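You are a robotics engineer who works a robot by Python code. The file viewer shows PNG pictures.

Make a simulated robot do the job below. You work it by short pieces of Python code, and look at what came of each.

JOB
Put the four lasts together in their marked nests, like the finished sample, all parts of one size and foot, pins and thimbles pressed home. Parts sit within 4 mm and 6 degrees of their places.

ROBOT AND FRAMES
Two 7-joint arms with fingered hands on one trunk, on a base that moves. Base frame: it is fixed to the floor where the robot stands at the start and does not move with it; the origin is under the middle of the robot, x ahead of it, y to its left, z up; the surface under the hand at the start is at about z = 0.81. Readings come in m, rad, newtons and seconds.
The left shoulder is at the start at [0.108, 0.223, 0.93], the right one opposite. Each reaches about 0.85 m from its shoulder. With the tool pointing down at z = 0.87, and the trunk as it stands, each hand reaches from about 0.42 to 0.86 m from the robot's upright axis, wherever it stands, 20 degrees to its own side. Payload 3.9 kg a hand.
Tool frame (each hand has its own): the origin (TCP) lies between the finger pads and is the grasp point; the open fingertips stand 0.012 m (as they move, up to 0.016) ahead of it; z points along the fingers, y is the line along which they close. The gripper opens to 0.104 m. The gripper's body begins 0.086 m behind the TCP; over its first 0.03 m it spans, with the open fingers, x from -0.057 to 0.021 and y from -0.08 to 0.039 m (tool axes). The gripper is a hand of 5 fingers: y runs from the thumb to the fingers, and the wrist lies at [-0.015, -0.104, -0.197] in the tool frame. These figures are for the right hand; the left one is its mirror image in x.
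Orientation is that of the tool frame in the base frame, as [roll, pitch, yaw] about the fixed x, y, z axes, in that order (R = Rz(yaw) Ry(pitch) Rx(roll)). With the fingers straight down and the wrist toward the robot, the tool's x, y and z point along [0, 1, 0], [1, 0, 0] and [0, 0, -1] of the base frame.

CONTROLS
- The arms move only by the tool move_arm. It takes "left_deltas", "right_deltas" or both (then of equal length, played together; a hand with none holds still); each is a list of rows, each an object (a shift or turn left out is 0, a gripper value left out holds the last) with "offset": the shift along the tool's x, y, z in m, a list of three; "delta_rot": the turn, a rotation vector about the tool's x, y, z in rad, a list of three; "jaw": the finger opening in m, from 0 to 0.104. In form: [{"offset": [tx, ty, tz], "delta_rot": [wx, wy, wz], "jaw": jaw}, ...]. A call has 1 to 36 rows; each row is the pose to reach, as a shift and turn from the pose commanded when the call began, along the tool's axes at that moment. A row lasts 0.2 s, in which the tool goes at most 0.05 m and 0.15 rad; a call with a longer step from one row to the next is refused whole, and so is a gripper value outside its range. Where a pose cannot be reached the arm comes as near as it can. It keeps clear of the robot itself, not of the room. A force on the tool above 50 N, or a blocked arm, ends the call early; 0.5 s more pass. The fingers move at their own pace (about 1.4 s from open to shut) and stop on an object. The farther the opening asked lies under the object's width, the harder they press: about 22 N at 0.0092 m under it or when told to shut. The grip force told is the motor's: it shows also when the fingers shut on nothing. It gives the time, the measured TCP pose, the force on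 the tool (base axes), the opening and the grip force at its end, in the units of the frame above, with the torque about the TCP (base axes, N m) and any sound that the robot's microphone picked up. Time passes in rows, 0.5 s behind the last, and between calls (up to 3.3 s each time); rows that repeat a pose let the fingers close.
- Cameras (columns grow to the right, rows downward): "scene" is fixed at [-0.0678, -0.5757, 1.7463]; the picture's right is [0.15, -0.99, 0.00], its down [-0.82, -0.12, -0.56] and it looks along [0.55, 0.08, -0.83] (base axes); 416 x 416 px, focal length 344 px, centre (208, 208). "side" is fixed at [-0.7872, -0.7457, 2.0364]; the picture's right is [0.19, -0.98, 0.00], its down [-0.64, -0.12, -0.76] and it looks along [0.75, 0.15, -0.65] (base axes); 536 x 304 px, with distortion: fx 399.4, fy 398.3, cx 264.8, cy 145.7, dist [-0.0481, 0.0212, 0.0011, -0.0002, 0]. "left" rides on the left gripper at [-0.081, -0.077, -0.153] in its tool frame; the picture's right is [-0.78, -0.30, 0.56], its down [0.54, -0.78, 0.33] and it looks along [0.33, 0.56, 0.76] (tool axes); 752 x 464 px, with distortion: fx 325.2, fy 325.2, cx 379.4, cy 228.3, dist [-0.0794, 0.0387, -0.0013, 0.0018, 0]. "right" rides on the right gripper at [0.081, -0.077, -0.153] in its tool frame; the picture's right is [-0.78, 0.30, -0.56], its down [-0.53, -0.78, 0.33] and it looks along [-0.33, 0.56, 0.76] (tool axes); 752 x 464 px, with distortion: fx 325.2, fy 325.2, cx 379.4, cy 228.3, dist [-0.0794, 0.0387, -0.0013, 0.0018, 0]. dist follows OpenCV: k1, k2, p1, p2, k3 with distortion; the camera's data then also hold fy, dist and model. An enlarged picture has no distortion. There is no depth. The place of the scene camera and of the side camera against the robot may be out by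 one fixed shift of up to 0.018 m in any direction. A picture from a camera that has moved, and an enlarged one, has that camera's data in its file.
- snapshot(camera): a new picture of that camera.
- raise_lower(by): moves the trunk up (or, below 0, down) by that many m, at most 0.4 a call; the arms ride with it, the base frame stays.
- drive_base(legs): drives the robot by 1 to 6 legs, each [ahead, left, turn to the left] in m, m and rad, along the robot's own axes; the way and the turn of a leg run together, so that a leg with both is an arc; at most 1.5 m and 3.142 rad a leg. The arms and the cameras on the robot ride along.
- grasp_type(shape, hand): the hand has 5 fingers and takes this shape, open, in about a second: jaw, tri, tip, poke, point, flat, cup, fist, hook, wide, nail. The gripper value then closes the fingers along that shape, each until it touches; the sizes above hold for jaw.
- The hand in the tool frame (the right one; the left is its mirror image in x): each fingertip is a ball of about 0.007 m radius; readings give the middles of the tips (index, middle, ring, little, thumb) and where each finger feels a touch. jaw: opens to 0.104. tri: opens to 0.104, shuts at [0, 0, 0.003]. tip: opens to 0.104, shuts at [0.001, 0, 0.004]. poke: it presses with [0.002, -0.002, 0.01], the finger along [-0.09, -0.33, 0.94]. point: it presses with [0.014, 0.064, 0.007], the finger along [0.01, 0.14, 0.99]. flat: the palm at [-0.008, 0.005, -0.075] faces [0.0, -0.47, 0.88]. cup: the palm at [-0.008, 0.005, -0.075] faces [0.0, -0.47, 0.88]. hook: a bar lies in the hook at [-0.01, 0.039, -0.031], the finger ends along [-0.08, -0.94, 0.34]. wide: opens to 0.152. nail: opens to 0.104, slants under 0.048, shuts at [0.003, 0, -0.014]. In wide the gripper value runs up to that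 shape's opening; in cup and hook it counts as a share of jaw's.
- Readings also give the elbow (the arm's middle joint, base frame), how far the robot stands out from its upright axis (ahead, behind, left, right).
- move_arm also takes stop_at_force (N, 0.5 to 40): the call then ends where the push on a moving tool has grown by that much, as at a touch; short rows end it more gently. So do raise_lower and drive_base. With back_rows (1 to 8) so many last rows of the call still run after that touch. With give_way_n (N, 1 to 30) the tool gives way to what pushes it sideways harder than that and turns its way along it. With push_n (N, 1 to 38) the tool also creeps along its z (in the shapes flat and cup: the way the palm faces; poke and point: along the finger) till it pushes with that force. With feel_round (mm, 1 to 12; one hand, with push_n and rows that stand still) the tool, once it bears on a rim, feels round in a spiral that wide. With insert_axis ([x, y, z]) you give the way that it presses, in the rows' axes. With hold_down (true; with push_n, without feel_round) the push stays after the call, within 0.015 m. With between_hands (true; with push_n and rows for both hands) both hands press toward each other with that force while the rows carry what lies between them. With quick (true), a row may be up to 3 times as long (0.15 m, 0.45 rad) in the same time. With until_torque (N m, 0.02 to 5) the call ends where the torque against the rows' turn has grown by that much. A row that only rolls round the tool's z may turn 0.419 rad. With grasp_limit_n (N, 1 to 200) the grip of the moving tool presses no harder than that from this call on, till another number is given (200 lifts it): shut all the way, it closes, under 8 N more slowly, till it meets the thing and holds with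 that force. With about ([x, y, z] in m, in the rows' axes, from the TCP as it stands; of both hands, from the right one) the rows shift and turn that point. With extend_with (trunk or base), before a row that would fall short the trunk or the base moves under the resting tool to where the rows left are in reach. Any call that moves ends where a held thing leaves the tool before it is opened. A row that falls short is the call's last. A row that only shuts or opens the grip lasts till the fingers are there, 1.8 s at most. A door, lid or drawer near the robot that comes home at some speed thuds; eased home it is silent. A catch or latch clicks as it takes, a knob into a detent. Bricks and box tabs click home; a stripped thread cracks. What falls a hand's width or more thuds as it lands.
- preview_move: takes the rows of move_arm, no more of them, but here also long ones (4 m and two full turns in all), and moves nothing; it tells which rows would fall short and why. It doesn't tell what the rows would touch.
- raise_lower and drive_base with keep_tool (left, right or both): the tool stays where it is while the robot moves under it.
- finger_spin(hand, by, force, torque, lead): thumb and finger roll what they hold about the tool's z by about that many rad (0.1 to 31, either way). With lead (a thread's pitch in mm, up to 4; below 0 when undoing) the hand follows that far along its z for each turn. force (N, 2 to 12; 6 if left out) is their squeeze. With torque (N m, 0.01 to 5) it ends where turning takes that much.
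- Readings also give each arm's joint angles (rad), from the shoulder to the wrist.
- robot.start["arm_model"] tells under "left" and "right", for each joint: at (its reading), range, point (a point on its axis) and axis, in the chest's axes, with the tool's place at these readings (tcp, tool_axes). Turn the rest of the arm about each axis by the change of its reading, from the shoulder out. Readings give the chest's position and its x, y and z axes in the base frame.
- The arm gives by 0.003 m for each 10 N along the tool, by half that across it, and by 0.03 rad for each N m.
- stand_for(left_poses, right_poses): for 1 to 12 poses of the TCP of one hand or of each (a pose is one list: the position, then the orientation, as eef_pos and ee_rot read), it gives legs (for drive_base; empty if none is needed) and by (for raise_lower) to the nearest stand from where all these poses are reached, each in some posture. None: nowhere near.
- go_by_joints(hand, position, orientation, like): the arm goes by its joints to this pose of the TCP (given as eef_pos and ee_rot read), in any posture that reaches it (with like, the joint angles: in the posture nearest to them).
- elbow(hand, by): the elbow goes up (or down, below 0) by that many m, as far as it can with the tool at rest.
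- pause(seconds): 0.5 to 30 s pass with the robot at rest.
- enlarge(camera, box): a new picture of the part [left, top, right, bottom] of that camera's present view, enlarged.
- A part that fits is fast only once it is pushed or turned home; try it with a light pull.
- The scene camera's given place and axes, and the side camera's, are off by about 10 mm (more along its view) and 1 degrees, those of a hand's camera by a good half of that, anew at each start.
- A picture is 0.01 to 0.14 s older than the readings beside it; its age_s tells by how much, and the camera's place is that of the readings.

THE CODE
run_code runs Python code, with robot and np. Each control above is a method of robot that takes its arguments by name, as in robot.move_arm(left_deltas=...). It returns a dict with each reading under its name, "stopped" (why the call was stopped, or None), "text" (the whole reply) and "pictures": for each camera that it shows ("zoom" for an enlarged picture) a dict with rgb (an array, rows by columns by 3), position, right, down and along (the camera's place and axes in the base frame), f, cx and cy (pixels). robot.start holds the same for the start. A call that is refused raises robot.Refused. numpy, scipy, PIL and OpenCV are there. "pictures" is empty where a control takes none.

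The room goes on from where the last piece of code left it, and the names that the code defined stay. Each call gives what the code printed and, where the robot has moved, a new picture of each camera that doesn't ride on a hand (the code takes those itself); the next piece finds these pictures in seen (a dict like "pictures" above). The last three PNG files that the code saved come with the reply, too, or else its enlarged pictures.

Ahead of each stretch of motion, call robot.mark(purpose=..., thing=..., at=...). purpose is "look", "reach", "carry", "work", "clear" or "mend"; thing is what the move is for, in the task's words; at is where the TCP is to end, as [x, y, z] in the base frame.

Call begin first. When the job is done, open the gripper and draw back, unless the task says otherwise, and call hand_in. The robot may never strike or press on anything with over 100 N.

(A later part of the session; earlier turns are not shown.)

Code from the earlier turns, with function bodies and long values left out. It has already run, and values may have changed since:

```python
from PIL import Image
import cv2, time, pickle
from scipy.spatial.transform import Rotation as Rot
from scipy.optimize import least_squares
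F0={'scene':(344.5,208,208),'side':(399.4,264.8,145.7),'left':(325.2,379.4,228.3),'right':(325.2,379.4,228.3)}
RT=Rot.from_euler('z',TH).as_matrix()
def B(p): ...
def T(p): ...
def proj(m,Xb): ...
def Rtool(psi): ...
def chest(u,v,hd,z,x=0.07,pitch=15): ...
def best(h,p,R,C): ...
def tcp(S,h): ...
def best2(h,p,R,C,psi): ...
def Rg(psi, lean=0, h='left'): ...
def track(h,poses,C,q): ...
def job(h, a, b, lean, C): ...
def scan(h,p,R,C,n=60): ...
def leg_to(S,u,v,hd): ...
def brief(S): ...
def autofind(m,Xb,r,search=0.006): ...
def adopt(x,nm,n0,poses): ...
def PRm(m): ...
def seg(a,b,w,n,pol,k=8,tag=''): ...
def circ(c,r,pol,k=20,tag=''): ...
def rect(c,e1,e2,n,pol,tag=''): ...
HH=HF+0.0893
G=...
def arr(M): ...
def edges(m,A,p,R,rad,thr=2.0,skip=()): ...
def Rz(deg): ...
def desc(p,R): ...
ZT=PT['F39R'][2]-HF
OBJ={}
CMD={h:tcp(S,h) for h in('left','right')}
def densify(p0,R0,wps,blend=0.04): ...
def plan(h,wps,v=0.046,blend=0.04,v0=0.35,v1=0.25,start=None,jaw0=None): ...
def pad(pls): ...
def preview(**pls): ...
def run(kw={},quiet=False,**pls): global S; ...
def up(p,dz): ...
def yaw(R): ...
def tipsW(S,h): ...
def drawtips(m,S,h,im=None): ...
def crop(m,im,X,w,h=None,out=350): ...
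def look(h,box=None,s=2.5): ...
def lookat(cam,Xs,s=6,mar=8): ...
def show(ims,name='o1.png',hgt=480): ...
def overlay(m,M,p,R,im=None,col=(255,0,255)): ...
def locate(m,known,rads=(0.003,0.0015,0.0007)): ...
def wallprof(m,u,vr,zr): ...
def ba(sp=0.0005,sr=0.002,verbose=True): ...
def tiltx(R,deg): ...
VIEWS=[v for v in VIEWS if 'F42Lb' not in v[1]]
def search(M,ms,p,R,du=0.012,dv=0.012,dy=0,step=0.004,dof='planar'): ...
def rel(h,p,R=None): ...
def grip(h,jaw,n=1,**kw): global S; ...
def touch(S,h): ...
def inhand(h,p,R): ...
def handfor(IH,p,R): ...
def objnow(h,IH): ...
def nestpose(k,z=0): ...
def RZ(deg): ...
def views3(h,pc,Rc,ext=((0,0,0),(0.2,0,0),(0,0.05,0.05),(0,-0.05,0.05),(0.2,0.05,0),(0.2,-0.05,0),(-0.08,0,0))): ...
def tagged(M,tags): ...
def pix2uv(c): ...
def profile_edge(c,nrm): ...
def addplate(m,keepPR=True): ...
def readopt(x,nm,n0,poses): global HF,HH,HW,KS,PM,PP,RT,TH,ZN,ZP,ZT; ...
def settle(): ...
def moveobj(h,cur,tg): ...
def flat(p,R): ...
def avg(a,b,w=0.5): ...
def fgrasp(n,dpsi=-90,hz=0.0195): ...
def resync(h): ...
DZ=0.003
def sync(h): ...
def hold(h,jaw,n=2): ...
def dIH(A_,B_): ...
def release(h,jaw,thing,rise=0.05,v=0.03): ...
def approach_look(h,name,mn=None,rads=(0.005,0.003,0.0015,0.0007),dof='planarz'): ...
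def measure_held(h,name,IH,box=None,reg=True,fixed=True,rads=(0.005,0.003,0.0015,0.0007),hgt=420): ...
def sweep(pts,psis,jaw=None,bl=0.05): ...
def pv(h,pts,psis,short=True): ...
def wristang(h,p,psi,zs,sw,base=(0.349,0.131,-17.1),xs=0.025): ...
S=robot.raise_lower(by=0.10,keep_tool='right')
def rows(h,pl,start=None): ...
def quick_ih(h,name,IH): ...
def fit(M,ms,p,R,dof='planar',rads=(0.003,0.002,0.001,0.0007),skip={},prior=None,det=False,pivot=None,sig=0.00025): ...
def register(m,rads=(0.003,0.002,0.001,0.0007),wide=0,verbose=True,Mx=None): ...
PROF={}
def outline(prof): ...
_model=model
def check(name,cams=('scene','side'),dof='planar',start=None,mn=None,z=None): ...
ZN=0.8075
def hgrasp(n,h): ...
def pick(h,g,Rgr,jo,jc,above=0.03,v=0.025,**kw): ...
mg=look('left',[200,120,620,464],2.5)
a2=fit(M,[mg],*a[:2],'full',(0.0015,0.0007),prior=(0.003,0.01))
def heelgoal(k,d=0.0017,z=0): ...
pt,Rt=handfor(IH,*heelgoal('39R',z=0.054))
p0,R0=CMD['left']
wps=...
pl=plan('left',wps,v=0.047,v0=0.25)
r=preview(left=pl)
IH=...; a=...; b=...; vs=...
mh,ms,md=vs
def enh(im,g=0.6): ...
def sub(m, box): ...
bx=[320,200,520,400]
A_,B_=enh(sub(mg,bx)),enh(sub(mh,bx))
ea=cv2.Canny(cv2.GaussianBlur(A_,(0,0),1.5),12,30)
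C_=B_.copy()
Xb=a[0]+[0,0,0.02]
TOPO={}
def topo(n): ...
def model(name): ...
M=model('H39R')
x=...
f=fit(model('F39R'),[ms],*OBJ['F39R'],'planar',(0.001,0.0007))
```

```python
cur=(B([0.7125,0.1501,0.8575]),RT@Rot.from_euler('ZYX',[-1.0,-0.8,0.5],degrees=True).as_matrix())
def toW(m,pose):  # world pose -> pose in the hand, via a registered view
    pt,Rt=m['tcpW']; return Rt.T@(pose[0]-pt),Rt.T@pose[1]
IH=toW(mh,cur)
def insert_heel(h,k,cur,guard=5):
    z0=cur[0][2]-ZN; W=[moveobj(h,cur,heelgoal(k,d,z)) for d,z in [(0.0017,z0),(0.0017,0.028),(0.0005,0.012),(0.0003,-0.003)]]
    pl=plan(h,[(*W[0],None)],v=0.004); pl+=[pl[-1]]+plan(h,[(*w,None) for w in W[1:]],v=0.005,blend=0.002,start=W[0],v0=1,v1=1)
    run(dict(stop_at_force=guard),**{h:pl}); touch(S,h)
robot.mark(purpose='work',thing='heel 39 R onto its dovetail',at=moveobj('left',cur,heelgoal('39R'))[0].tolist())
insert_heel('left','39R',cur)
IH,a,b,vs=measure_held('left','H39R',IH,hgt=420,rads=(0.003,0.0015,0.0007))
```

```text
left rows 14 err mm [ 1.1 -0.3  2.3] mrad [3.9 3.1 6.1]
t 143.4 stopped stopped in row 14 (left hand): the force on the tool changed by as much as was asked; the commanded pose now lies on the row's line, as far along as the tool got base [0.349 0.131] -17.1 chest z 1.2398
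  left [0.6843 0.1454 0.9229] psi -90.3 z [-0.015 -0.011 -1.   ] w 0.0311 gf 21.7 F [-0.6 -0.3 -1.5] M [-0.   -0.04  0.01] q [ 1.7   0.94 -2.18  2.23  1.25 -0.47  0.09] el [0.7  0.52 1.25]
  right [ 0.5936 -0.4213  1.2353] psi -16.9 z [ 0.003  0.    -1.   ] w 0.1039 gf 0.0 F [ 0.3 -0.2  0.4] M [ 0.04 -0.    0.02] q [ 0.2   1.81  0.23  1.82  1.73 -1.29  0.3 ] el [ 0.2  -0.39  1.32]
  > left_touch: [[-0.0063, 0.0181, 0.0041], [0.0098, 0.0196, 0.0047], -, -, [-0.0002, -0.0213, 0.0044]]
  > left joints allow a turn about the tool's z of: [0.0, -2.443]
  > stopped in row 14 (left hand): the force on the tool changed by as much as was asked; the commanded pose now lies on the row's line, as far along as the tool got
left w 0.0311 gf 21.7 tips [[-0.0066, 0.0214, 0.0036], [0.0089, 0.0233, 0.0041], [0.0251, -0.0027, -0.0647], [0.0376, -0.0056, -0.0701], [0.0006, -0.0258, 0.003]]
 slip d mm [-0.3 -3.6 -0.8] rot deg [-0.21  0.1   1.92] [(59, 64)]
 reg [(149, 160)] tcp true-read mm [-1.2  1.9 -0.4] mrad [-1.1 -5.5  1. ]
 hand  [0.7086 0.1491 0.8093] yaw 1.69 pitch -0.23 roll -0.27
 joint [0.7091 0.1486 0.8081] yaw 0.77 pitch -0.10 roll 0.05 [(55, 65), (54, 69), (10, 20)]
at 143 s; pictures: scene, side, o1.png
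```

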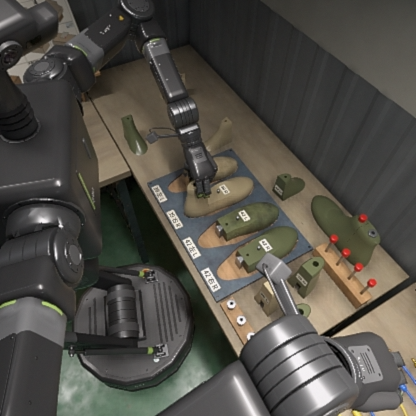

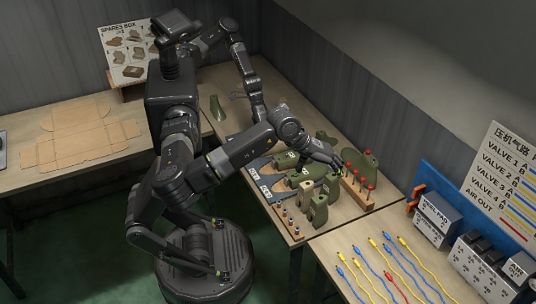

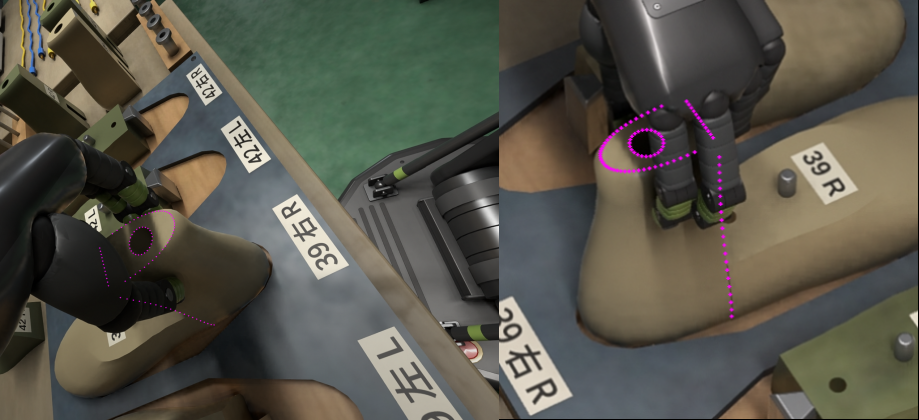

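```python
release('left',0.06,'heel 39 R',0.055); sync('left'); sync('right'); settle()
OBJ['H39R'],_=check('H39R',start=heelgoal('39R',0.0005),dof='planarz'); OBJ['F39R'],_=check('F39R')
def wgrasp(n,h='left'):
    p,R=OBJ[n]; return p+R@[0.017 if '42' in n else 0.016,0,0.048+DZ],Rtool(yaw(R)+(-90 if h=='left' else 90))
gl,Rl=wgrasp('W42L'); gr,Rr=hgrasp('H39L','right'); ql,qr=T(gl),T(gr); print(ql,qr)
psl=yaw(OBJ['W42L'][1])-90; psr=yaw(OBJ['H39L'][1])+90; print(psl,psr)
q=T(CMD['left'][0])
L1=[(q[0],q[1]+0.02,1.0),(0.66,0.42,0.99),(ql[0],ql[1],0.965),(ql[0],ql[1],0.925)]; Lp=[-92,-140,psl,psl]
print(pv('left',L1+[tuple(ql),(ql[0],ql[1],0.93),(0.72,0.45,0.99),(0.78,0.2,1.02),(0.76,0.033,1.0),(0.723,0.033,0.9)],Lp+[psl,psl,-150,-110,-90,-90]))
R1=[(0.68,-0.27,1.08),(qr[0],qr[1],1.01),(qr[0],qr[1],0.965)]; Rp=[-65,psr,psr]
print(pv('right',R1+[tuple(qr),(qr[0],qr[1],0.99),(0.70,-0.1,1.06),(0.69,0.1,1.085),(0.685,0.262,1.07),(0.685,0.262,0.92)],Rp+[psr,psr,-30,50,90,90]))
Image.fromarray(np.zeros((8,8,3),np.uint8)).save('o1.png')
```

```text
H39R [0.7084 0.1455 0.8108] yaw -1.17 pitch 0.00 roll 0.00 [(70, 84), (12, 16)]
F39R [0.7101 0.1483 0.8075] yaw -0.31 pitch 0.00 roll 0.00 [(48, 52), (19, 27)]
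[0.6292 0.5707 0.8483] [ 0.7101 -0.2118  0.9112]
-178.9210174455375 -86.2609830275697
every row is in reach
right hand would fall short: row 2, 3, 4, 5, 6, 7, 8, 9 (row 2: joint 1, 2 at its end (1 is at the shoulder); short by 0.01 m and 0.035 rad; the last pose is in reach with the trunk moved by -0.25 m; with extend_with the robot loo
at 146 s; pictures: scene, side, o1.png
```

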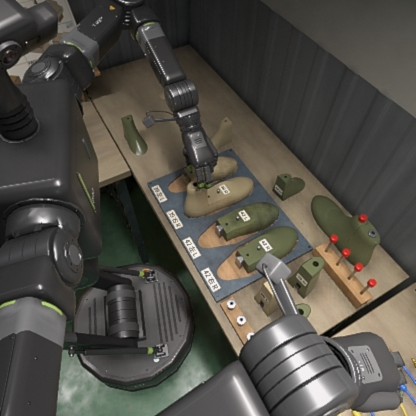

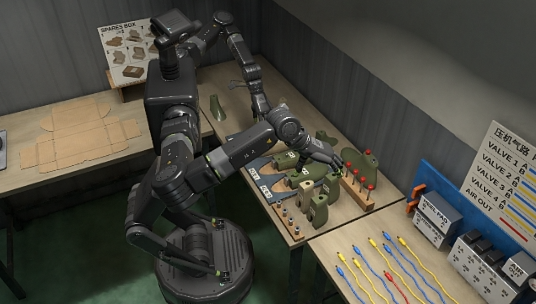

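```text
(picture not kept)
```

```python
tail=[(qr[0],qr[1],0.965),tuple(qr),(qr[0],qr[1],0.99),(0.70,-0.1,1.06),(0.69,0.1,1.085),(0.685,0.262,1.07),(0.685,0.262,0.92)]; tpz=[psr,psr,psr,-30,50,90,90]
for n,(pts,ps) in {'a':([(0.66,-0.42,1.08),(0.72,-0.33,1.0),(qr[0],qr[1],0.995)],[-17,-45,psr]),
 'b':([(0.72,-0.42,1.10),(0.76,-0.30,1.01),(qr[0],qr[1],0.995)],[-20,-50,psr]),
 'c':([(0.62,-0.44,1.03),(0.70,-0.33,0.995),(qr[0],qr[1],0.995)],[-5,-30,psr])}.items():
    print(n,pv('right',pts+tail,ps+tpz))
Image.fromarray(np.zeros((8,8,3),np.uint8)).save('o1.png')
```

```text
a right hand would fall short: row 3, 4, 5, 6, 7, 8, 9, 10 (row 3: joint 1, 2 at its end (1 is at the shoulder); short by 0.015 m and 0.087 rad; the last pose is in reach with the trunk moved by -0.25 m; with extend_with the robot l
b right hand would fall short: row 3, 4, 5, 6, 7, 8, 9, 10 (row 3: joint 1, 2 at its end (1 is at the shoulder); short by 0.019 m and 0.122 rad; the last pose is in reach with the trunk moved by -0.25 m; with extend_with the robot l
c right hand would fall short: row 9, 10 (row 9: the arm would meet the other arm; short by 0.116 m and 0.489 rad; the last pose is in reach with the trunk moved by -0.25 m; with extend_with the robot looks for a place from which th
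at 146 s; pictures: scene, side, o1.png
```

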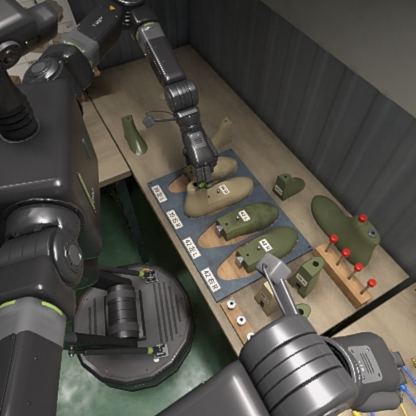

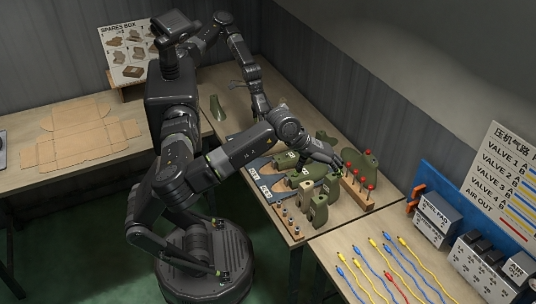

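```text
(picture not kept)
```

```python
plR=plan('right',sweep([(0.62,-0.44,1.03),(0.70,-0.33,0.995),(qr[0],qr[1],0.995),(qr[0],qr[1],0.965)],[-5,-30,psr,psr],0.06,0.04),v=0.046)
plL=plan('left',sweep(L1,Lp,0.075,0.04),v=0.044)
r=preview(left=plL,right=plR)
pls=pad(dict(left=plL,right=plR)); ext=[(B(p),Rtool(a),None) for p,a in zip(tail[1:],tpz[1:])]
r2=robot.preview_move(left_deltas=rows('left',pls['left']+[plL[-1]]*len(ext)),right_deltas=rows('right',pls['right']+ext)); print(r2['text'].split('\n')[0][:250])
if 'would fall short' not in r['text']+r2['text']:
    robot.mark(purpose='reach',thing='heel 39 L',at=gr.tolist())
    S=robot.grasp_type(shape='tri',hand='right')
    run(left=plL,right=plR); touch(S,'right')
    a,mh=approach_look('right','H39L')
```

```text
preview {'left': 18, 'right': 18} every row is in reach
left fingertips at the last pose, as now bent (base frame): [[0.822, -0.118, 0.921], [0.808, -0.129, 0.921], [0.823, -0.173, 0.98], [0.815, -0.181, 0.986], [0.861, -0.182, 0.921]]
right fingertips at the last pose, as now bent (base frame): [[0.226, -0.734, 0.964], [0.214, -0.722, 0.963], [0.203, -0.709, 0.967], [0.195, -0.697, 0.986], [0.31, -0.652, 0.965]]
every row is in reach
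left rows 18 err mm [ 3.4  1.1 -1.4] mrad [ 4.   2.7 -4. ]
right rows 18 err mm [-0.8  2.9  0. ] mrad [-0.3 -4.  -3.2]
t 151.7 stopped None base [0.349 0.131] -17.1 chest z 1.2398
  left [0.6326 0.5718 0.9236] psi -179.1 z [-0.003  0.004 -1.   ] w 0.0761 gf 0.0 F [0.  0.5 0.3] M [ 0.03  0.01 -0.01] q [ 1.64  1.78 -2.02  1.92  1.71 -1.8  -2.68] el [0.47 0.66 1.23]
  right [ 0.7094 -0.2089  0.965 ] psi -86.4 z [ 0.004 -0.    -1.   ] w 0.0598 gf 0.0 F [0.2 0.1 0. ] M [-0.03  0.02  0.03] q [ 1.46  0.66 -1.67  1.91  1.   -1.94  2.41] el [ 0.5  -0.34  1.2 ]
  > left joints allow a turn about the tool's z of: [0.524, -2.793]
  > right joints allow a turn about the tool's z of: [0.698, -5.061]
right w 0.0598 gf 0.0 tips [[0.0098, 0.0367, 0.0041], [-0.0088, 0.0378, 0.0043], [-0.0256, -0.0074, -0.0554], [-0.0365, -0.0093, -0.0622], [0.0, -0.038, 0.0024]]
H39L hand [ 0.6861 -0.2135  0.7969] yaw -176.48 pitch 0.00 roll 0.00 [(68, 77)] was [ 0.6857 -0.2134  0.798 ] yaw -176.26 pitch 0.00 roll 0.00
at 152 s; pictures: scene, side, o1.png
```

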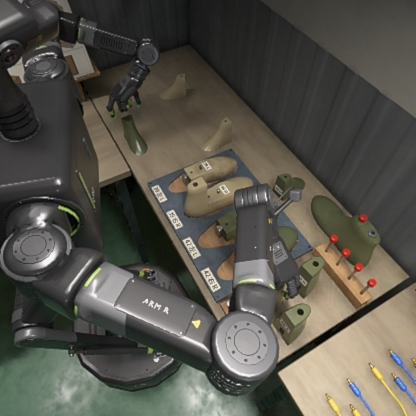

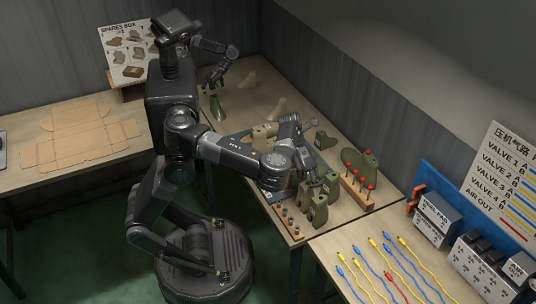

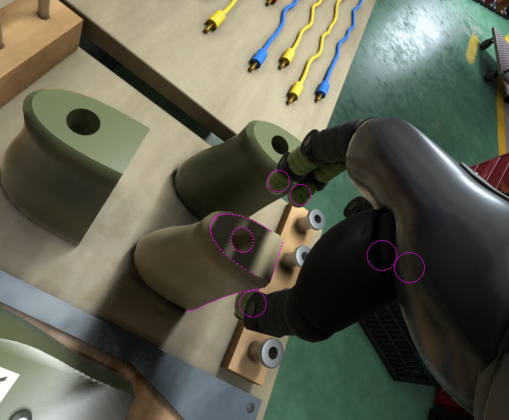

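```python
mhR0=mh
OBJ['H39L']=(np.r_[a[0][:2],ZT],Rz(-176.35)); g,Rgr=hgrasp('H39L','right'); sync('right'); sync('left')
def grasp_ih(h,n):
    M=model(n); settle(); mg=look(h,[200,120,620,464] if h=='left' else [132,120,552,464],2.5)
    a=fit(M,[mg],*OBJ[n],'planarz',(0.004,0.003,0.0015,0.0007),prior=(0.003,0.03)); print('hand',desc(*a[:2]),a[2])
    b,ms_=check(n,dof='planar')
    show([overlay(mg,M,*a[:2]),overlay(ms_[0],M,*b),overlay(ms_[1],M,*b)],hgt=360); return a[:2],b,mg
pick('right',g,Rgr,0.06,0.015)
a,b,mg=grasp_ih('right','H39L')
```

```text
t 155.1 stopped None base [0.349 0.131] -17.1 chest z 1.2386
  left [0.6324 0.5719 0.9235] psi -179.1 z [-0.003  0.004 -1.   ] w 0.0761 gf 0.1 F [ 0.1 -0.5  0.2] M [-0.02 -0.01 -0.01] q [ 1.65  1.78 -2.01  1.92  1.71 -1.81 -2.68] el [0.47 0.67 1.23]
  right [ 0.711  -0.2128  0.9123] psi -86.4 z [-0.005  0.002 -1.   ] w 0.0308 gf 21.5 F [0.7 0.8 1.4] M [-0.03 -0.06  0.01] q [ 1.41  0.64 -1.77  1.83  0.95 -1.82  2.44] el [ 0.5  -0.33  1.19]
  > left_mean force: [-0.05, -0.09, -0.06]
  > right_mean force: [-0.04, -0.09, 0.69]
  > right_touch: [[0.0078, 0.0185, 0.0051], [-0.0089, 0.0203, 0.0052], -, -, [-0.0003, -0.0209, 0.0039]]
  > right joints allow a turn about the tool's z of: [0.698, -1.92]
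right w 0.0308 gf 21.5 tips [[0.0092, 0.0218, 0.0041], [-0.0078, 0.0234, 0.0046], [-0.0246, -0.0056, -0.0654], [-0.0377, -0.0068, -0.0697], [0.0003, -0.0251, 0.0039]]
hand [ 0.685  -0.2132  0.7976] yaw -176.73 pitch 0.00 roll 0.00 [(52, 54)]
H39L [ 0.6856 -0.2121  0.7979] yaw -176.33 pitch 0.00 roll 0.00 [(1, 3), (82, 111)]
at 155 s; pictures: scene, side, o1.png
```

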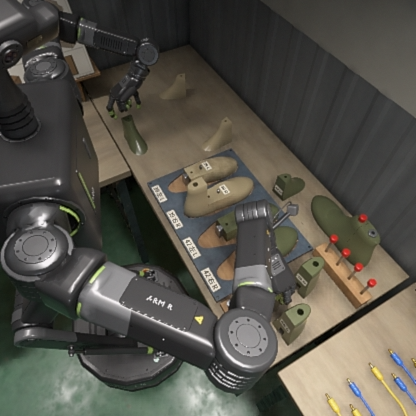

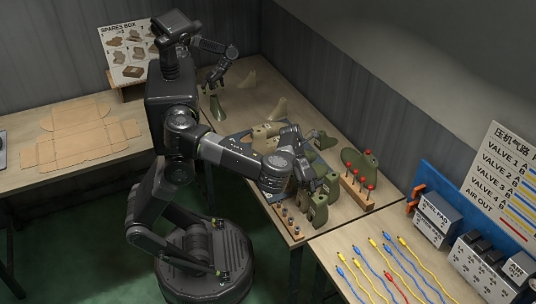

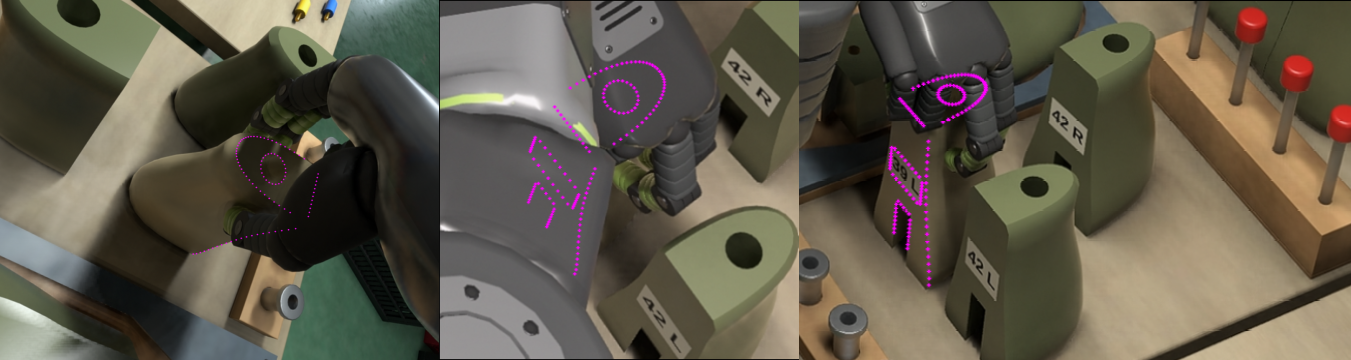

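```python
IH=inhand('right',*a)
pt,Rt=handfor(IH,*heelgoal('39L',z=0.054)); p0,R0=CMD['right']; print(T(pt))
wps=[(up(p0,0.10),R0,None,0.03)]+sweep([(0.705,-0.12,1.055),(0.695,0.07,1.09),(0.688,0.20,1.09)],[-45,30,75])+[(np.r_[pt[:2],1.075],Rt,None,0.025),(pt,Rt,None)]
pl=plan('right',wps,v=0.047,v0=0.25); r=preview(right=pl)
if 'would fall' not in r['text']:
    robot.mark(purpose='carry',thing='heel 39 L',at=up(pt,-0.054).tolist())
    run(right=pl); touch(S,'right')
    IH,a,b,vs=measure_held('right','H39L',IH,hgt=520,rads=(0.003,0.0015,0.0007)); print('goal',desc(*heelgoal('39L')))
```

```text
[0.6815 0.2632 0.9762]
preview {'right': 29} every row is in reach
right fingertips at the last pose, as now bent (base frame): [[0.634, -0.36, 0.974], [0.646, -0.372, 0.974], [0.633, -0.403, 1.043], [0.64, -0.413, 1.048], [0.602, -0.397, 0.975]]
right rows 29 err mm [ 0.7 -2.5 -0.1] mrad [-1.  2.  2.]
t 161.9 stopped None base [0.349 0.131] -17.1 chest z 1.2416
  left [0.6327 0.5716 0.9236] psi -179.1 z [-0.003  0.004 -1.   ] w 0.0761 gf 0.2 F [-0.8 -0.2  0.2] M [ 0.01  0.01 -0.01] q [ 1.65  1.78 -2.02  1.92  1.71 -1.8  -2.67] el [0.47 0.66 1.23]
  right [0.6822 0.2607 0.9761] psi 90.9 z [ 0.003 -0.004 -1.   ] w 0.0294 gf 22.1 F [ 0.3  0.7 -2.9] M [-0.01 -0.    0.04] q [ 1.43 -0.07 -1.64  1.59  1.59 -0.89 -0.28] el [ 0.61 -0.14  1.19]
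  > right_touch: [[0.008, 0.0179, 0.0047], [-0.0093, 0.0197, 0.0051], -, -, [-0.0002, -0.0205, 0.0041]]
  > right joints allow a turn about the tool's z of: [1.745, -1.047]
right w 0.0294 gf 22.1 tips [[0.0089, 0.023, 0.0031], [-0.0078, 0.0234, 0.0046], [-0.0232, -0.0045, -0.0663], [-0.0371, -0.0066, -0.0712], [0.0009, -0.0251, 0.0033]]
 slip d mm [-3.6 -0.8 -3.6] rot deg [ 0.29 -2.27 -0.77] [(61, 63)]
 reg [(65, 68)] tcp true-read mm [-0.3  0.8 -0.5] mrad [2.3 2.4 0.7]
 hand  [0.7115 0.2614 0.8613] yaw -0.08 pitch -2.01 roll 0.37
 joint [0.71   0.2599 0.8611] yaw -0.35 pitch -1.51 roll -0.13 [(48, 64), (65, 69), (61, 69)]
goal [0.7074 0.2624 0.8075] yaw 0.54 pitch 0.00 roll 0.00
at 162 s; pictures: scene, side, o1.png
```

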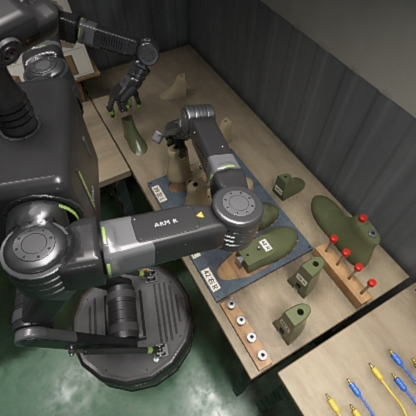

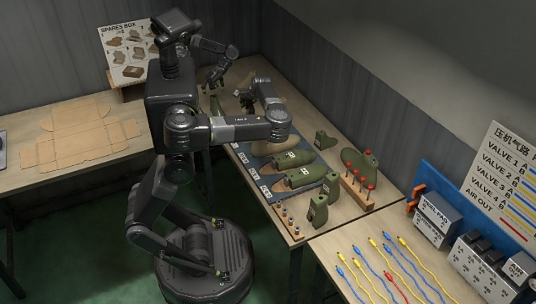

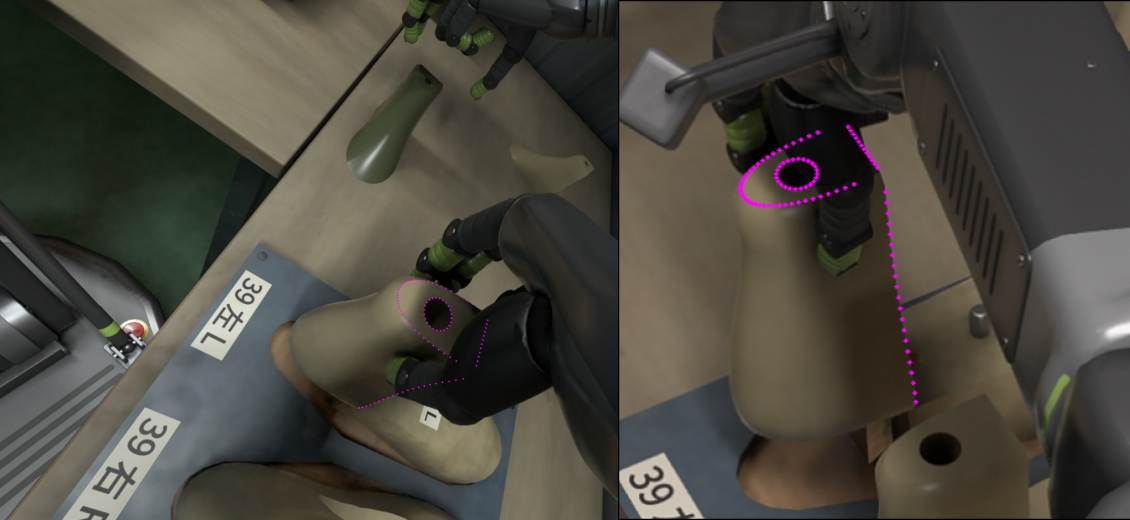

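```python
cur=avg(a,b,0.3); IH=toW(vs[0],cur)
robot.mark(purpose='work',thing='heel 39 L onto its dovetail',at=moveobj('right',cur,heelgoal('39L'))[0].tolist())
insert_heel('right','39L',cur)
IH,a,b,vs=measure_held('right','H39L',IH,hgt=400,rads=(0.003,0.0015,0.0007))
```

```text
right rows 16 err mm [-0.7 -1.1  2.6] mrad [-3.2  0.9 -0.1]
t 165.6 stopped None base [0.349 0.131] -17.1 chest z 1.2404
  left [0.6325 0.5713 0.9237] psi -179.1 z [-0.003  0.004 -1.   ] w 0.0761 gf 0.0 F [0.3 0.8 0.4] M [-0.    0.03  0.02] q [ 1.66  1.78 -2.03  1.93  1.71 -1.81 -2.67] el [0.47 0.67 1.23]
  right [0.6825 0.2639 0.923 ] psi 91.6 z [-0.025 -0.006 -1.   ] w 0.0294 gf 21.9 F [ 0.1 -0.8 -0.2] M [-0.01 -0.    0.02] q [ 1.29 -0.09 -1.64  1.49  1.53 -0.9  -0.38] el [ 0.61 -0.13  1.14]
  > right_touch: [[0.0078, 0.0185, 0.0049], [-0.0087, 0.0197, 0.005], -, -, [-0.0004, -0.0206, 0.0043]]
  > right joints allow a turn about the tool's z of: [1.745, -0.873]
right w 0.0294 gf 21.9 tips [[0.0089, 0.0225, 0.0036], [-0.0078, 0.0234, 0.0046], [-0.0232, -0.0045, -0.0663], [-0.0371, -0.0066, -0.0712], [0.0009, -0.0251, 0.0033]]
 slip d mm [ 1.2  0.  -0.6] rot deg [-0.9   0.35  1.29] [(60, 62)]
 reg [(67, 70)] tcp true-read mm [1.  0.7 0.4] mrad [2.4 1.1 0.9]
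 hand  [0.7078 0.2614 0.8094] yaw 1.73 pitch 0.22 roll -1.02
 joint [0.7088 0.2619 0.8081] yaw 1.13 pitch -0.12 roll -0.99 [(48, 62), (62, 64), (62, 68)]
at 166 s; pictures: scene, side, o1.png
```

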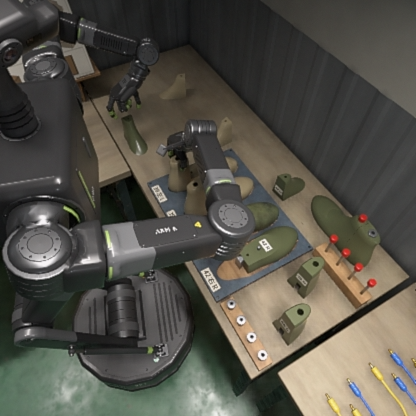

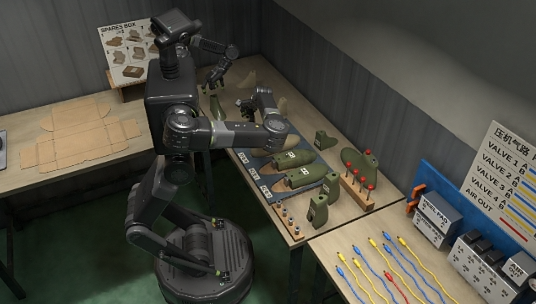

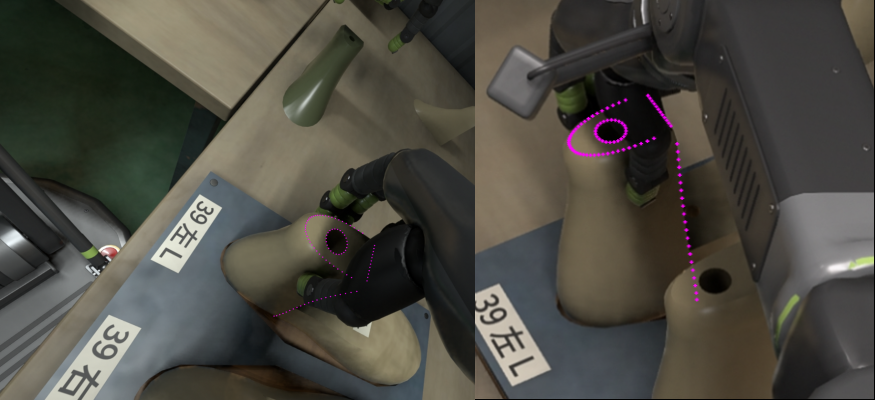

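```python
def hgrasp(n,h):
    p,R=OBJ[n]; return p+R@[-0.0295,0,HH-0.024+DZ],Rtool(yaw(R)+(-90 if h=='left' else 90))
release('right',0.058,'heel 39 L',0.052); sync('right')
gr,Rr=hgrasp('H42L','right'); qr=T(gr); psr=yaw(OBJ['H42L'][1])+90; q=T(CMD['right'][0])
R1=[(q[0]+0.005,q[1]-0.02,1.0),(0.71,0.0,1.005),(0.72,-0.22,1.0),(qr[0],qr[1],0.995),(qr[0],qr[1],0.965)]; Rp=[80,5,-62,psr,psr]
print(pv('right',R1+[tuple(qr),(qr[0],qr[1],0.99),(0.70,-0.15,1.02),(0.68,-0.02,1.02),(0.676,0.033,1.0),(0.676,0.033,0.92)],Rp+[psr,psr,-10,70,90,90]))
pl=plan('right',sweep(R1,Rp,0.066,0.03),v=0.047,v0=0.6); r=preview(right=pl)
if 'would fall' not in r['text']:
    robot.mark(purpose='reach',thing='heel 42 L',at=gr.tolist())
    run(right=pl); a,mh=approach_look('right','H42L')
    for n in('H39L','H39R'): OBJ[n],_=check(n,start=heelgoal(n[1:],0.0005),dof='planar')
```

```text
every row is in reach
preview {'right': 25} every row is in reach
right fingertips at the last pose, as now bent (base frame): [[0.181, -0.781, 0.959], [0.17, -0.767, 0.959], [0.194, -0.727, 1.018], [0.188, -0.718, 1.025], [0.232, -0.728, 0.96]]
right rows 25 err mm [ 0.6 -2.6 -0.7] mrad [3.5 3.1 1.3]
t 174.0 stopped None base [0.349 0.131] -17.1 chest z 1.2397
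  left [0.6325 0.5714 0.9237] psi -179.1 z [-0.003  0.004 -1.   ] w 0.0761 gf 0.1 F [ 0.1 -0.4 -0.6] M [ 0.03 -0.02 -0.01] q [ 1.63  1.78 -2.    1.92  1.71 -1.8  -2.68] el [0.48 0.67 1.23]
  right [ 0.7189 -0.2988  0.9643] psi -88.4 z [-0.003  0.004 -1.   ] w 0.067 gf 0.0 F [0.5 0.9 0. ] M [ 0.04 -0.02 -0.04] q [ 1.38  0.81 -1.55  1.78  0.89 -1.86  2.16] el [ 0.46 -0.37  1.19]
  > right joints allow a turn about the tool's z of: [1.047, -4.712]
H42L hand [ 0.6887 -0.2988  0.7981] yaw -178.50 pitch 0.00 roll 0.00 [(68, 72)] was [ 0.6888 -0.2971  0.7983] yaw -178.47 pitch 0.00 roll 0.00
H39L [0.7087 0.2631 0.8075] yaw 1.38 pitch 0.00 roll 0.00 [(76, 77), (80, 81)]
H39R [0.7095 0.1484 0.8075] yaw 0.12 pitch 0.00 roll 0.00 [(90, 92), (97, 97)]
at 174 s; pictures: scene, side, o1.png
```

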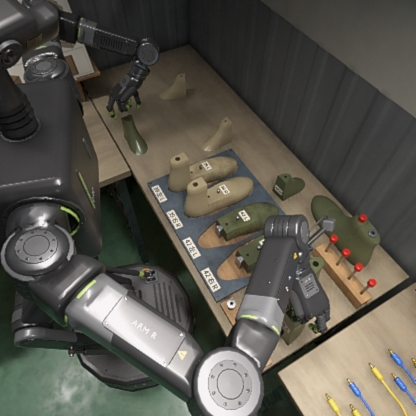

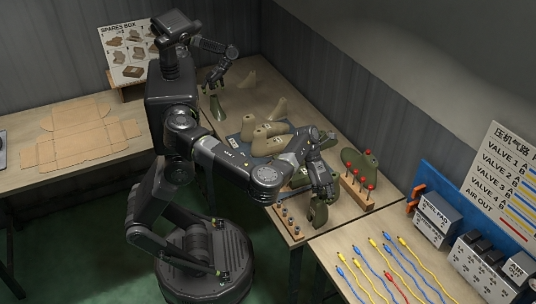

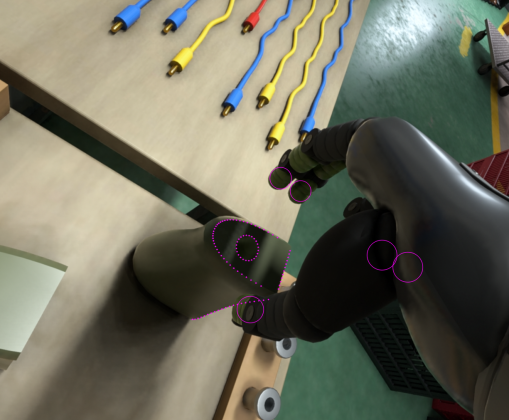

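```python
OBJ['H42L']=(np.r_[a[0][:2],ZT],a[1]); g,Rgr=hgrasp('H42L','right'); sync('right')
pick('right',g,Rgr,0.066,0.015)
a,b,mg=grasp_ih('right','H42L'); IH=inhand('right',*a)
if not S['stopped'] and 0.028<S['right_grip_width']<0.04 and np.linalg.norm(a[0]-OBJ['H42L'][0])<0.004:
    pt,Rt=handfor(IH,*heelgoal('42L',z=0.054)); p0,R0=CMD['right']; print(T(pt))
    wps=[(up(p0,0.07),R0,None,0.03)]+sweep([(0.71,-0.22,1.012),(0.695,-0.10,1.018),(0.68,0.0,1.015)],[-45,20,72])+[(up(pt,0.03),Rt,None,0.02),(pt,Rt,None)]
    pl=plan('right',wps,v=0.047,v0=0.25); r=preview(right=pl)
    if 'would fall' not in r['text']:
        robot.mark(purpose='carry',thing='heel 42 L',at=up(pt,-0.054).tolist())
        run(right=pl); touch(S,'right')
        IH,a,b,vs=measure_held('right','H42L',IH,hgt=480,rads=(0.003,0.0015,0.0007)); print('goal',desc(*heelgoal('42L')))
```

```text
t 176.9 stopped None base [0.349 0.131] -17.1 chest z 1.2397
  left [0.6326 0.5715 0.9236] psi -179.1 z [-0.003  0.004 -1.   ] w 0.0761 gf 0.1 F [-0.8 -0.5 -0.6] M [-0.02  0.01  0.01] q [ 1.63  1.78 -2.    1.92  1.71 -1.8  -2.68] el [0.48 0.67 1.23]
  right [ 0.7185 -0.296   0.9111] psi -88.3 z [ 0.002 -0.002 -1.   ] w 0.034 gf 22.3 F [-0.   0.9  0.4] M [-0.03  0.01 -0.03] q [ 1.28  0.79 -1.58  1.73  0.81 -1.78  2.21] el [ 0.46 -0.36  1.17]
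  > left_mean force: [0.16, 0.27, -0.08]
  > right_mean force: [0.1, -0.09, 0.34]
  > right_touch: [[0.0084, 0.0196, 0.0055], [-0.0088, 0.0196, 0.0041], -, -, [0.0, -0.0228, 0.0033]]
  > right joints allow a turn about the tool's z of: [1.047, -1.745]
right w 0.034 gf 22.3 tips [[0.0084, 0.023, 0.0036], [-0.0095, 0.0244, 0.004], [-0.0247, -0.0069, -0.0626], [-0.0358, -0.0088, -0.0681], [0.0011, -0.028, 0.0031]]
hand [ 0.6886 -0.2938  0.799 ] yaw 179.80 pitch 0.00 roll 0.00 [(41, 44)]
H42L [ 0.6889 -0.2985  0.7979] yaw -179.82 pitch 0.00 roll 0.00 [(21, 33), (40, 67)]
at 177 s; pictures: scene, side, o1.png
```

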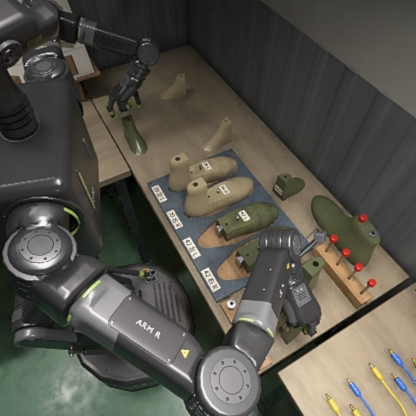

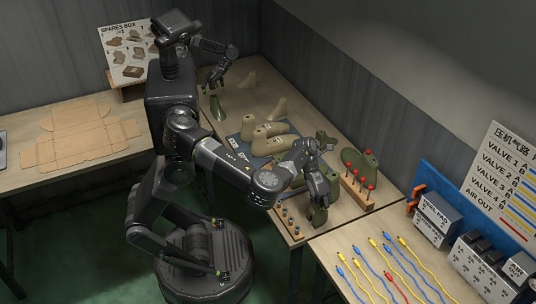

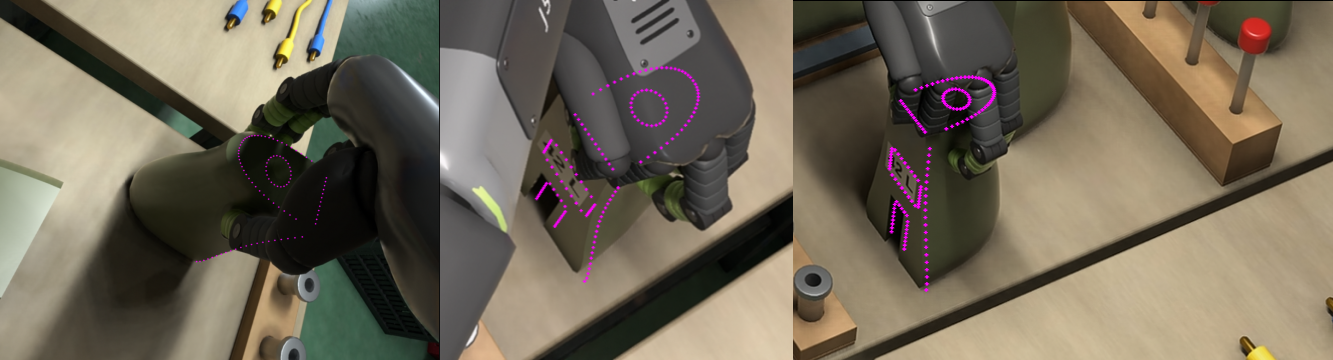

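```python
M=model('H42L'); Xs=arr(M)[0]@a[1].T+a[0]; ms,md=lookat('scene',Xs,mar=12),lookat('side',Xs,mar=12)
x=fit(M,[mg,ms,md],*a,'full',(0.003,0.0015,0.0007),prior=(0.003,0.02)); print(desc(*x[:2]),x[2])
x2=fit(M,[mg],*x[:2],'full',(0.0015,0.0007),prior=(0.002,0.005)); print(desc(*x2[:2]),x2[2])
IH=inhand('right',*x2[:2]); sync('right')
pt,Rt=handfor(IH,*heelgoal('42L',z=0.054)); p0,R0=CMD['right']; print(T(pt))
wps=[(up(p0,0.07),R0,None,0.03)]+sweep([(0.71,-0.22,1.012),(0.695,-0.10,1.018),(0.68,0.0,1.015)],[-45,20,72])+[(up(pt,0.03),Rt,None,0.02),(pt,Rt,None)]
pl=plan('right',wps,v=0.047,v0=0.25); r=preview(right=pl)
if 'would fall' not in r['text']:
    robot.mark(purpose='carry',thing='heel 42 L',at=up(pt,-0.054).tolist())
    run(right=pl); touch(S,'right')
    IH,a,b,vs=measure_held('right','H42L',IH,hgt=480,rads=(0.003,0.0015,0.0007)); print('goal',desc(*heelgoal('42L')))
```

```text
[ 0.6889 -0.2932  0.7986] yaw 179.81 pitch 0.18 roll -0.31 [(39, 43), (69, 84), (79, 100)]
[ 0.6886 -0.2936  0.7986] yaw 179.88 pitch 0.06 roll -0.22 [(42, 44)]
[0.6741 0.0347 0.974 ]
preview {'right': 27} every row is in reach
right fingertips at the last pose, as now bent (base frame): [[0.451, -0.492, 0.969], [0.464, -0.505, 0.969], [0.449, -0.537, 1.035], [0.456, -0.547, 1.041], [0.417, -0.531, 0.97]]
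right rows 27 err mm [ 2.4  0.6 -0.7] mrad [ 1.1  4.1 -4.6]
t 182.8 stopped None base [0.349 0.131] -17.1 chest z 1.2373
  left [0.6328 0.5714 0.9237] psi -179.1 z [-0.003  0.004 -1.   ] w 0.0761 gf 0.0 F [-0.2  0.2  0.4] M [ 0.03  0.03 -0.02] q [ 1.63  1.78 -2.    1.92  1.71 -1.81 -2.67] el [0.47 0.66 1.23]
  right [0.6765 0.0353 0.9733] psi 91.6 z [-0.005  0.006 -1.   ] w 0.0325 gf 22.0 F [-0.2  0.  -4.6] M [0.03 0.01 0.01] q [ 1.41  0.57 -1.59  1.88  1.82 -0.98 -0.71] el [ 0.52 -0.32  1.19]
  > right_touch: [[0.0079, 0.0195, 0.0055], [-0.0092, 0.0204, 0.0046], -, -, [-0.0012, -0.0227, 0.0044]]
  > right joints allow a turn about the tool's z of: [2.967, -2.793]
right w 0.0325 gf 22.0 tips [[0.0084, 0.023, 0.0036], [-0.0082, 0.0247, 0.0043], [-0.025, -0.0034, -0.0655], [-0.0367, -0.0053, -0.07], [0.0, -0.0281, 0.0026]]
 slip d mm [-0.6  1.3  0.1] rot deg [-0.06 -0.19  0.9 ] [(55, 59)]
 reg [(129, 134)] tcp true-read mm [-0.6 -0.1 -1.1] mrad [ 3.9  2.7 -0.6]
 hand  [0.7059 0.0339 0.8591] yaw 0.71 pitch 0.20 roll 0.24
 joint [0.7055 0.0337 0.8601] yaw 0.81 pitch 0.09 roll 0.27 [(45, 60), (32, 42), (40, 52)]
goal [0.7042 0.0329 0.8075] yaw 0.11 pitch 0.00 roll 0.00
at 183 s; pictures: scene, side, o1.png
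```

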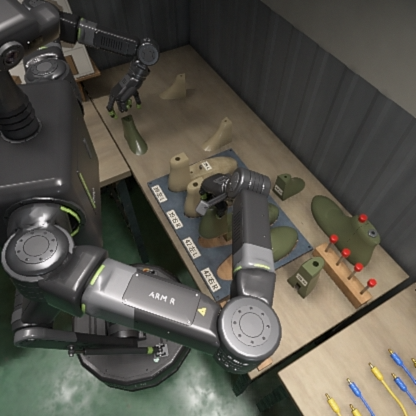

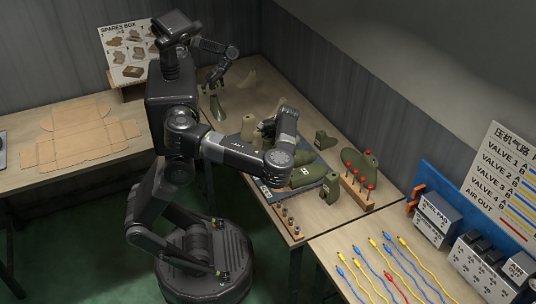

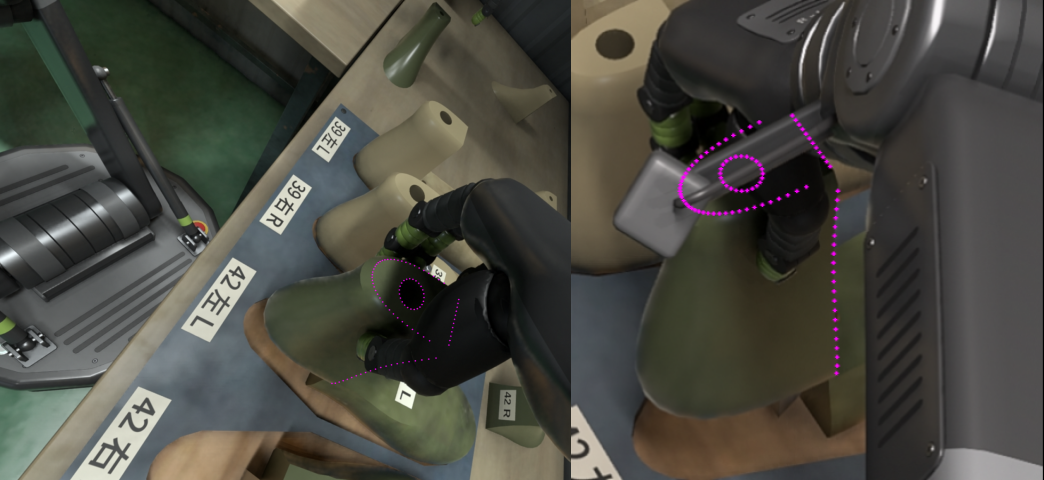

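```python
cur=avg(a,b,0.4); IH=toW(vs[0],cur)
robot.mark(purpose='work',thing='heel 42 L onto its dovetail',at=moveobj('right',cur,heelgoal('42L'))[0].tolist())
insert_heel('right','42L',cur,guard=6)
IH,a,b,vs=measure_held('right','H42L',IH,hgt=300,rads=(0.003,0.0015,0.0007))
```

```text
right rows 15 err mm [2.1 0.1 2.1] mrad [ 1.8  0.4 -3. ]
t 186.5 stopped stopped in row 15 (right hand): the force on the tool changed by as much as was asked; the commanded pose now lies on the row's line, as far along as the tool got base [0.349 0.131] -17.1 chest z 1.2403
  left [0.6328 0.5715 0.9239] psi -179.1 z [-0.003  0.004 -1.   ] w 0.0761 gf 0.1 F [ 0.3 -0.4  0.5] M [0.06 0.01 0.03] q [ 1.63  1.78 -2.    1.92  1.71 -1.8  -2.67] el [0.48 0.66 1.23]
  right [0.676  0.0349 0.9208] psi 91.1 z [ 0.001  0.003 -1.   ] w 0.0325 gf 22.2 F [-0.1 -0.7 -1.3] M [0.03 0.06 0.  ] q [ 1.32  0.55 -1.64  1.84  1.73 -0.91 -0.75] el [ 0.52 -0.32  1.17]
  > right_touch: [[0.0082, 0.0189, 0.0054], [-0.0091, 0.0195, 0.0048], -, -, [0.0005, -0.0232, 0.0045]]
  > right joints allow a turn about the tool's z of: [2.967, -2.793]
  > stopped in row 15 (right hand): the force on the tool changed by as much as was asked; the commanded pose now lies on the row's line, as far along as the tool got
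right w 0.0325 gf 22.2 tips [[0.0084, 0.023, 0.0036], [-0.0075, 0.0243, 0.0031], [-0.025, -0.0034, -0.0655], [-0.0367, -0.0053, -0.07], [0.0015, -0.0284, 0.0034]]
 slip d mm [-0.7 -2.2  0.6] rot deg [-0.07 -0.24 -1.19] [(54, 58)]
 reg [(124, 136)] tcp true-read mm [ 0.5  1.2 -0.6] mrad [1.7 4.9 0.3]
 hand  [0.7075 0.0331 0.8069] yaw -0.94 pitch -0.33 roll -0.16
 joint [0.7066 0.0324 0.8087] yaw -1.83 pitch -0.42 roll 0.06 [(39, 52), (34, 53), (40, 50)]
at 187 s; pictures: scene, side, o1.png
```

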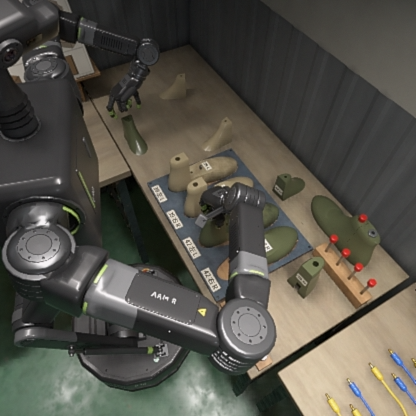

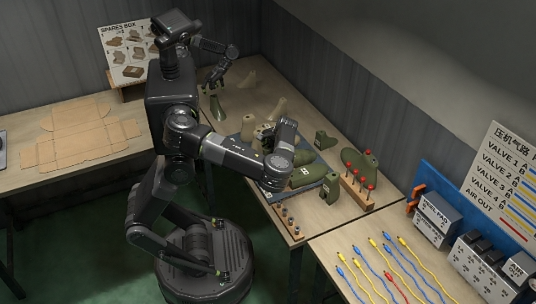

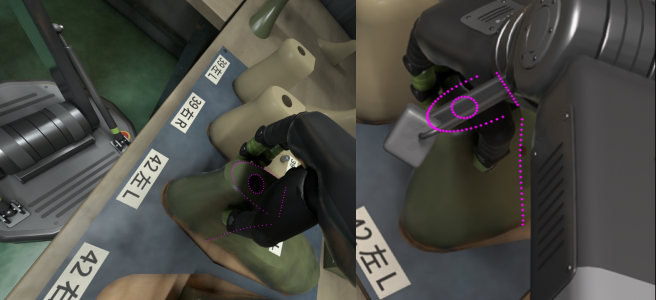

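```python
release('right',0.06,'heel 42 L',0.055); sync('right')
gr,Rr=hgrasp('H42R','right'); qr=T(gr); psr=yaw(OBJ['H42R'][1])+90; q=T(CMD['right'][0]); print(qr,psr)
R1=[(q[0]+0.01,q[1]-0.01,0.995),(0.75,-0.10,1.0),(0.81,-0.19,0.995),(qr[0],qr[1],0.99),(qr[0],qr[1],0.965)]; Rp=[75,0,-58,psr,psr]
print(pv('right',R1+[tuple(qr),(qr[0],qr[1],0.98),(0.79,-0.17,1.012),(0.70,-0.10,1.015),(0.676,-0.083,1.0),(0.676,-0.083,0.92)],Rp+[psr,psr,-30,60,90,90]))
pl=plan('right',sweep(R1,Rp,0.066,0.03),v=0.047,v0=0.6); r=preview(right=pl)
if 'would fall' not in r['text']:
    robot.mark(purpose='reach',thing='heel 42 R',at=gr.tolist())
    run(right=pl); a,mh=approach_look('right','H42R')
    OBJ['H42L'],_=check('H42L',start=heelgoal('42L',0.0005),dof='planar'); OBJ['F42L'],_=check('F42L'); check('F42R')
```

```text
[ 0.8283 -0.2174  0.911 ] -82.60236647397278
every row is in reach
preview {'right': 24} every row is in reach
right fingertips at the last pose, as now bent (base frame): [[0.313, -0.82, 0.961], [0.3, -0.807, 0.962], [0.32, -0.765, 1.022], [0.313, -0.757, 1.028], [0.36, -0.761, 0.962]]
right rows 24 err mm [-1.1  0.5 -0.3] mrad [-4.8  1.4 -2.1]
t 194.3 stopped None base [0.349 0.131] -17.1 chest z 1.2396
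  left [0.6329 0.5714 0.9239] psi -179.1 z [-0.003  0.004 -1.   ] w 0.0761 gf 0.1 F [-0.1 -0.  -0.4] M [ 0.04 -0.03  0.01] q [ 1.63  1.78 -2.    1.92  1.71 -1.8  -2.67] el [0.47 0.67 1.23]
  right [ 0.8272 -0.217   0.9647] psi -82.7 z [-0.001 -0.005 -1.   ] w 0.0662 gf 0.1 F [-0.4  0.6  0.7] M [-0.02  0.04 -0.02] q [ 1.4   0.43 -1.54  1.39  0.86 -1.83  2.05] el [ 0.55 -0.28  1.19]
  > right joints allow a turn about the tool's z of: [1.222, -3.316]
H42R hand [ 0.7984 -0.2223  0.7975] yaw -172.47 pitch 0.00 roll 0.00 [(67, 79)] was [ 0.799  -0.2212  0.7978] yaw -172.60 pitch 0.00 roll 0.00
H42L [0.7059 0.0336 0.8075] yaw 0.19 pitch 0.00 roll 0.00 [(86, 93), (11, 27)]
F42L [0.7059 0.0329 0.8075] yaw 0.10 pitch 0.00 roll 0.00 [(45, 45), (16, 26)]
F42R [ 0.7053 -0.0831  0.8075] yaw 0.54 pitch 0.00 roll 0.00 [(40, 45), (58, 60)]
at 194 s; pictures: scene, side, o1.png
```

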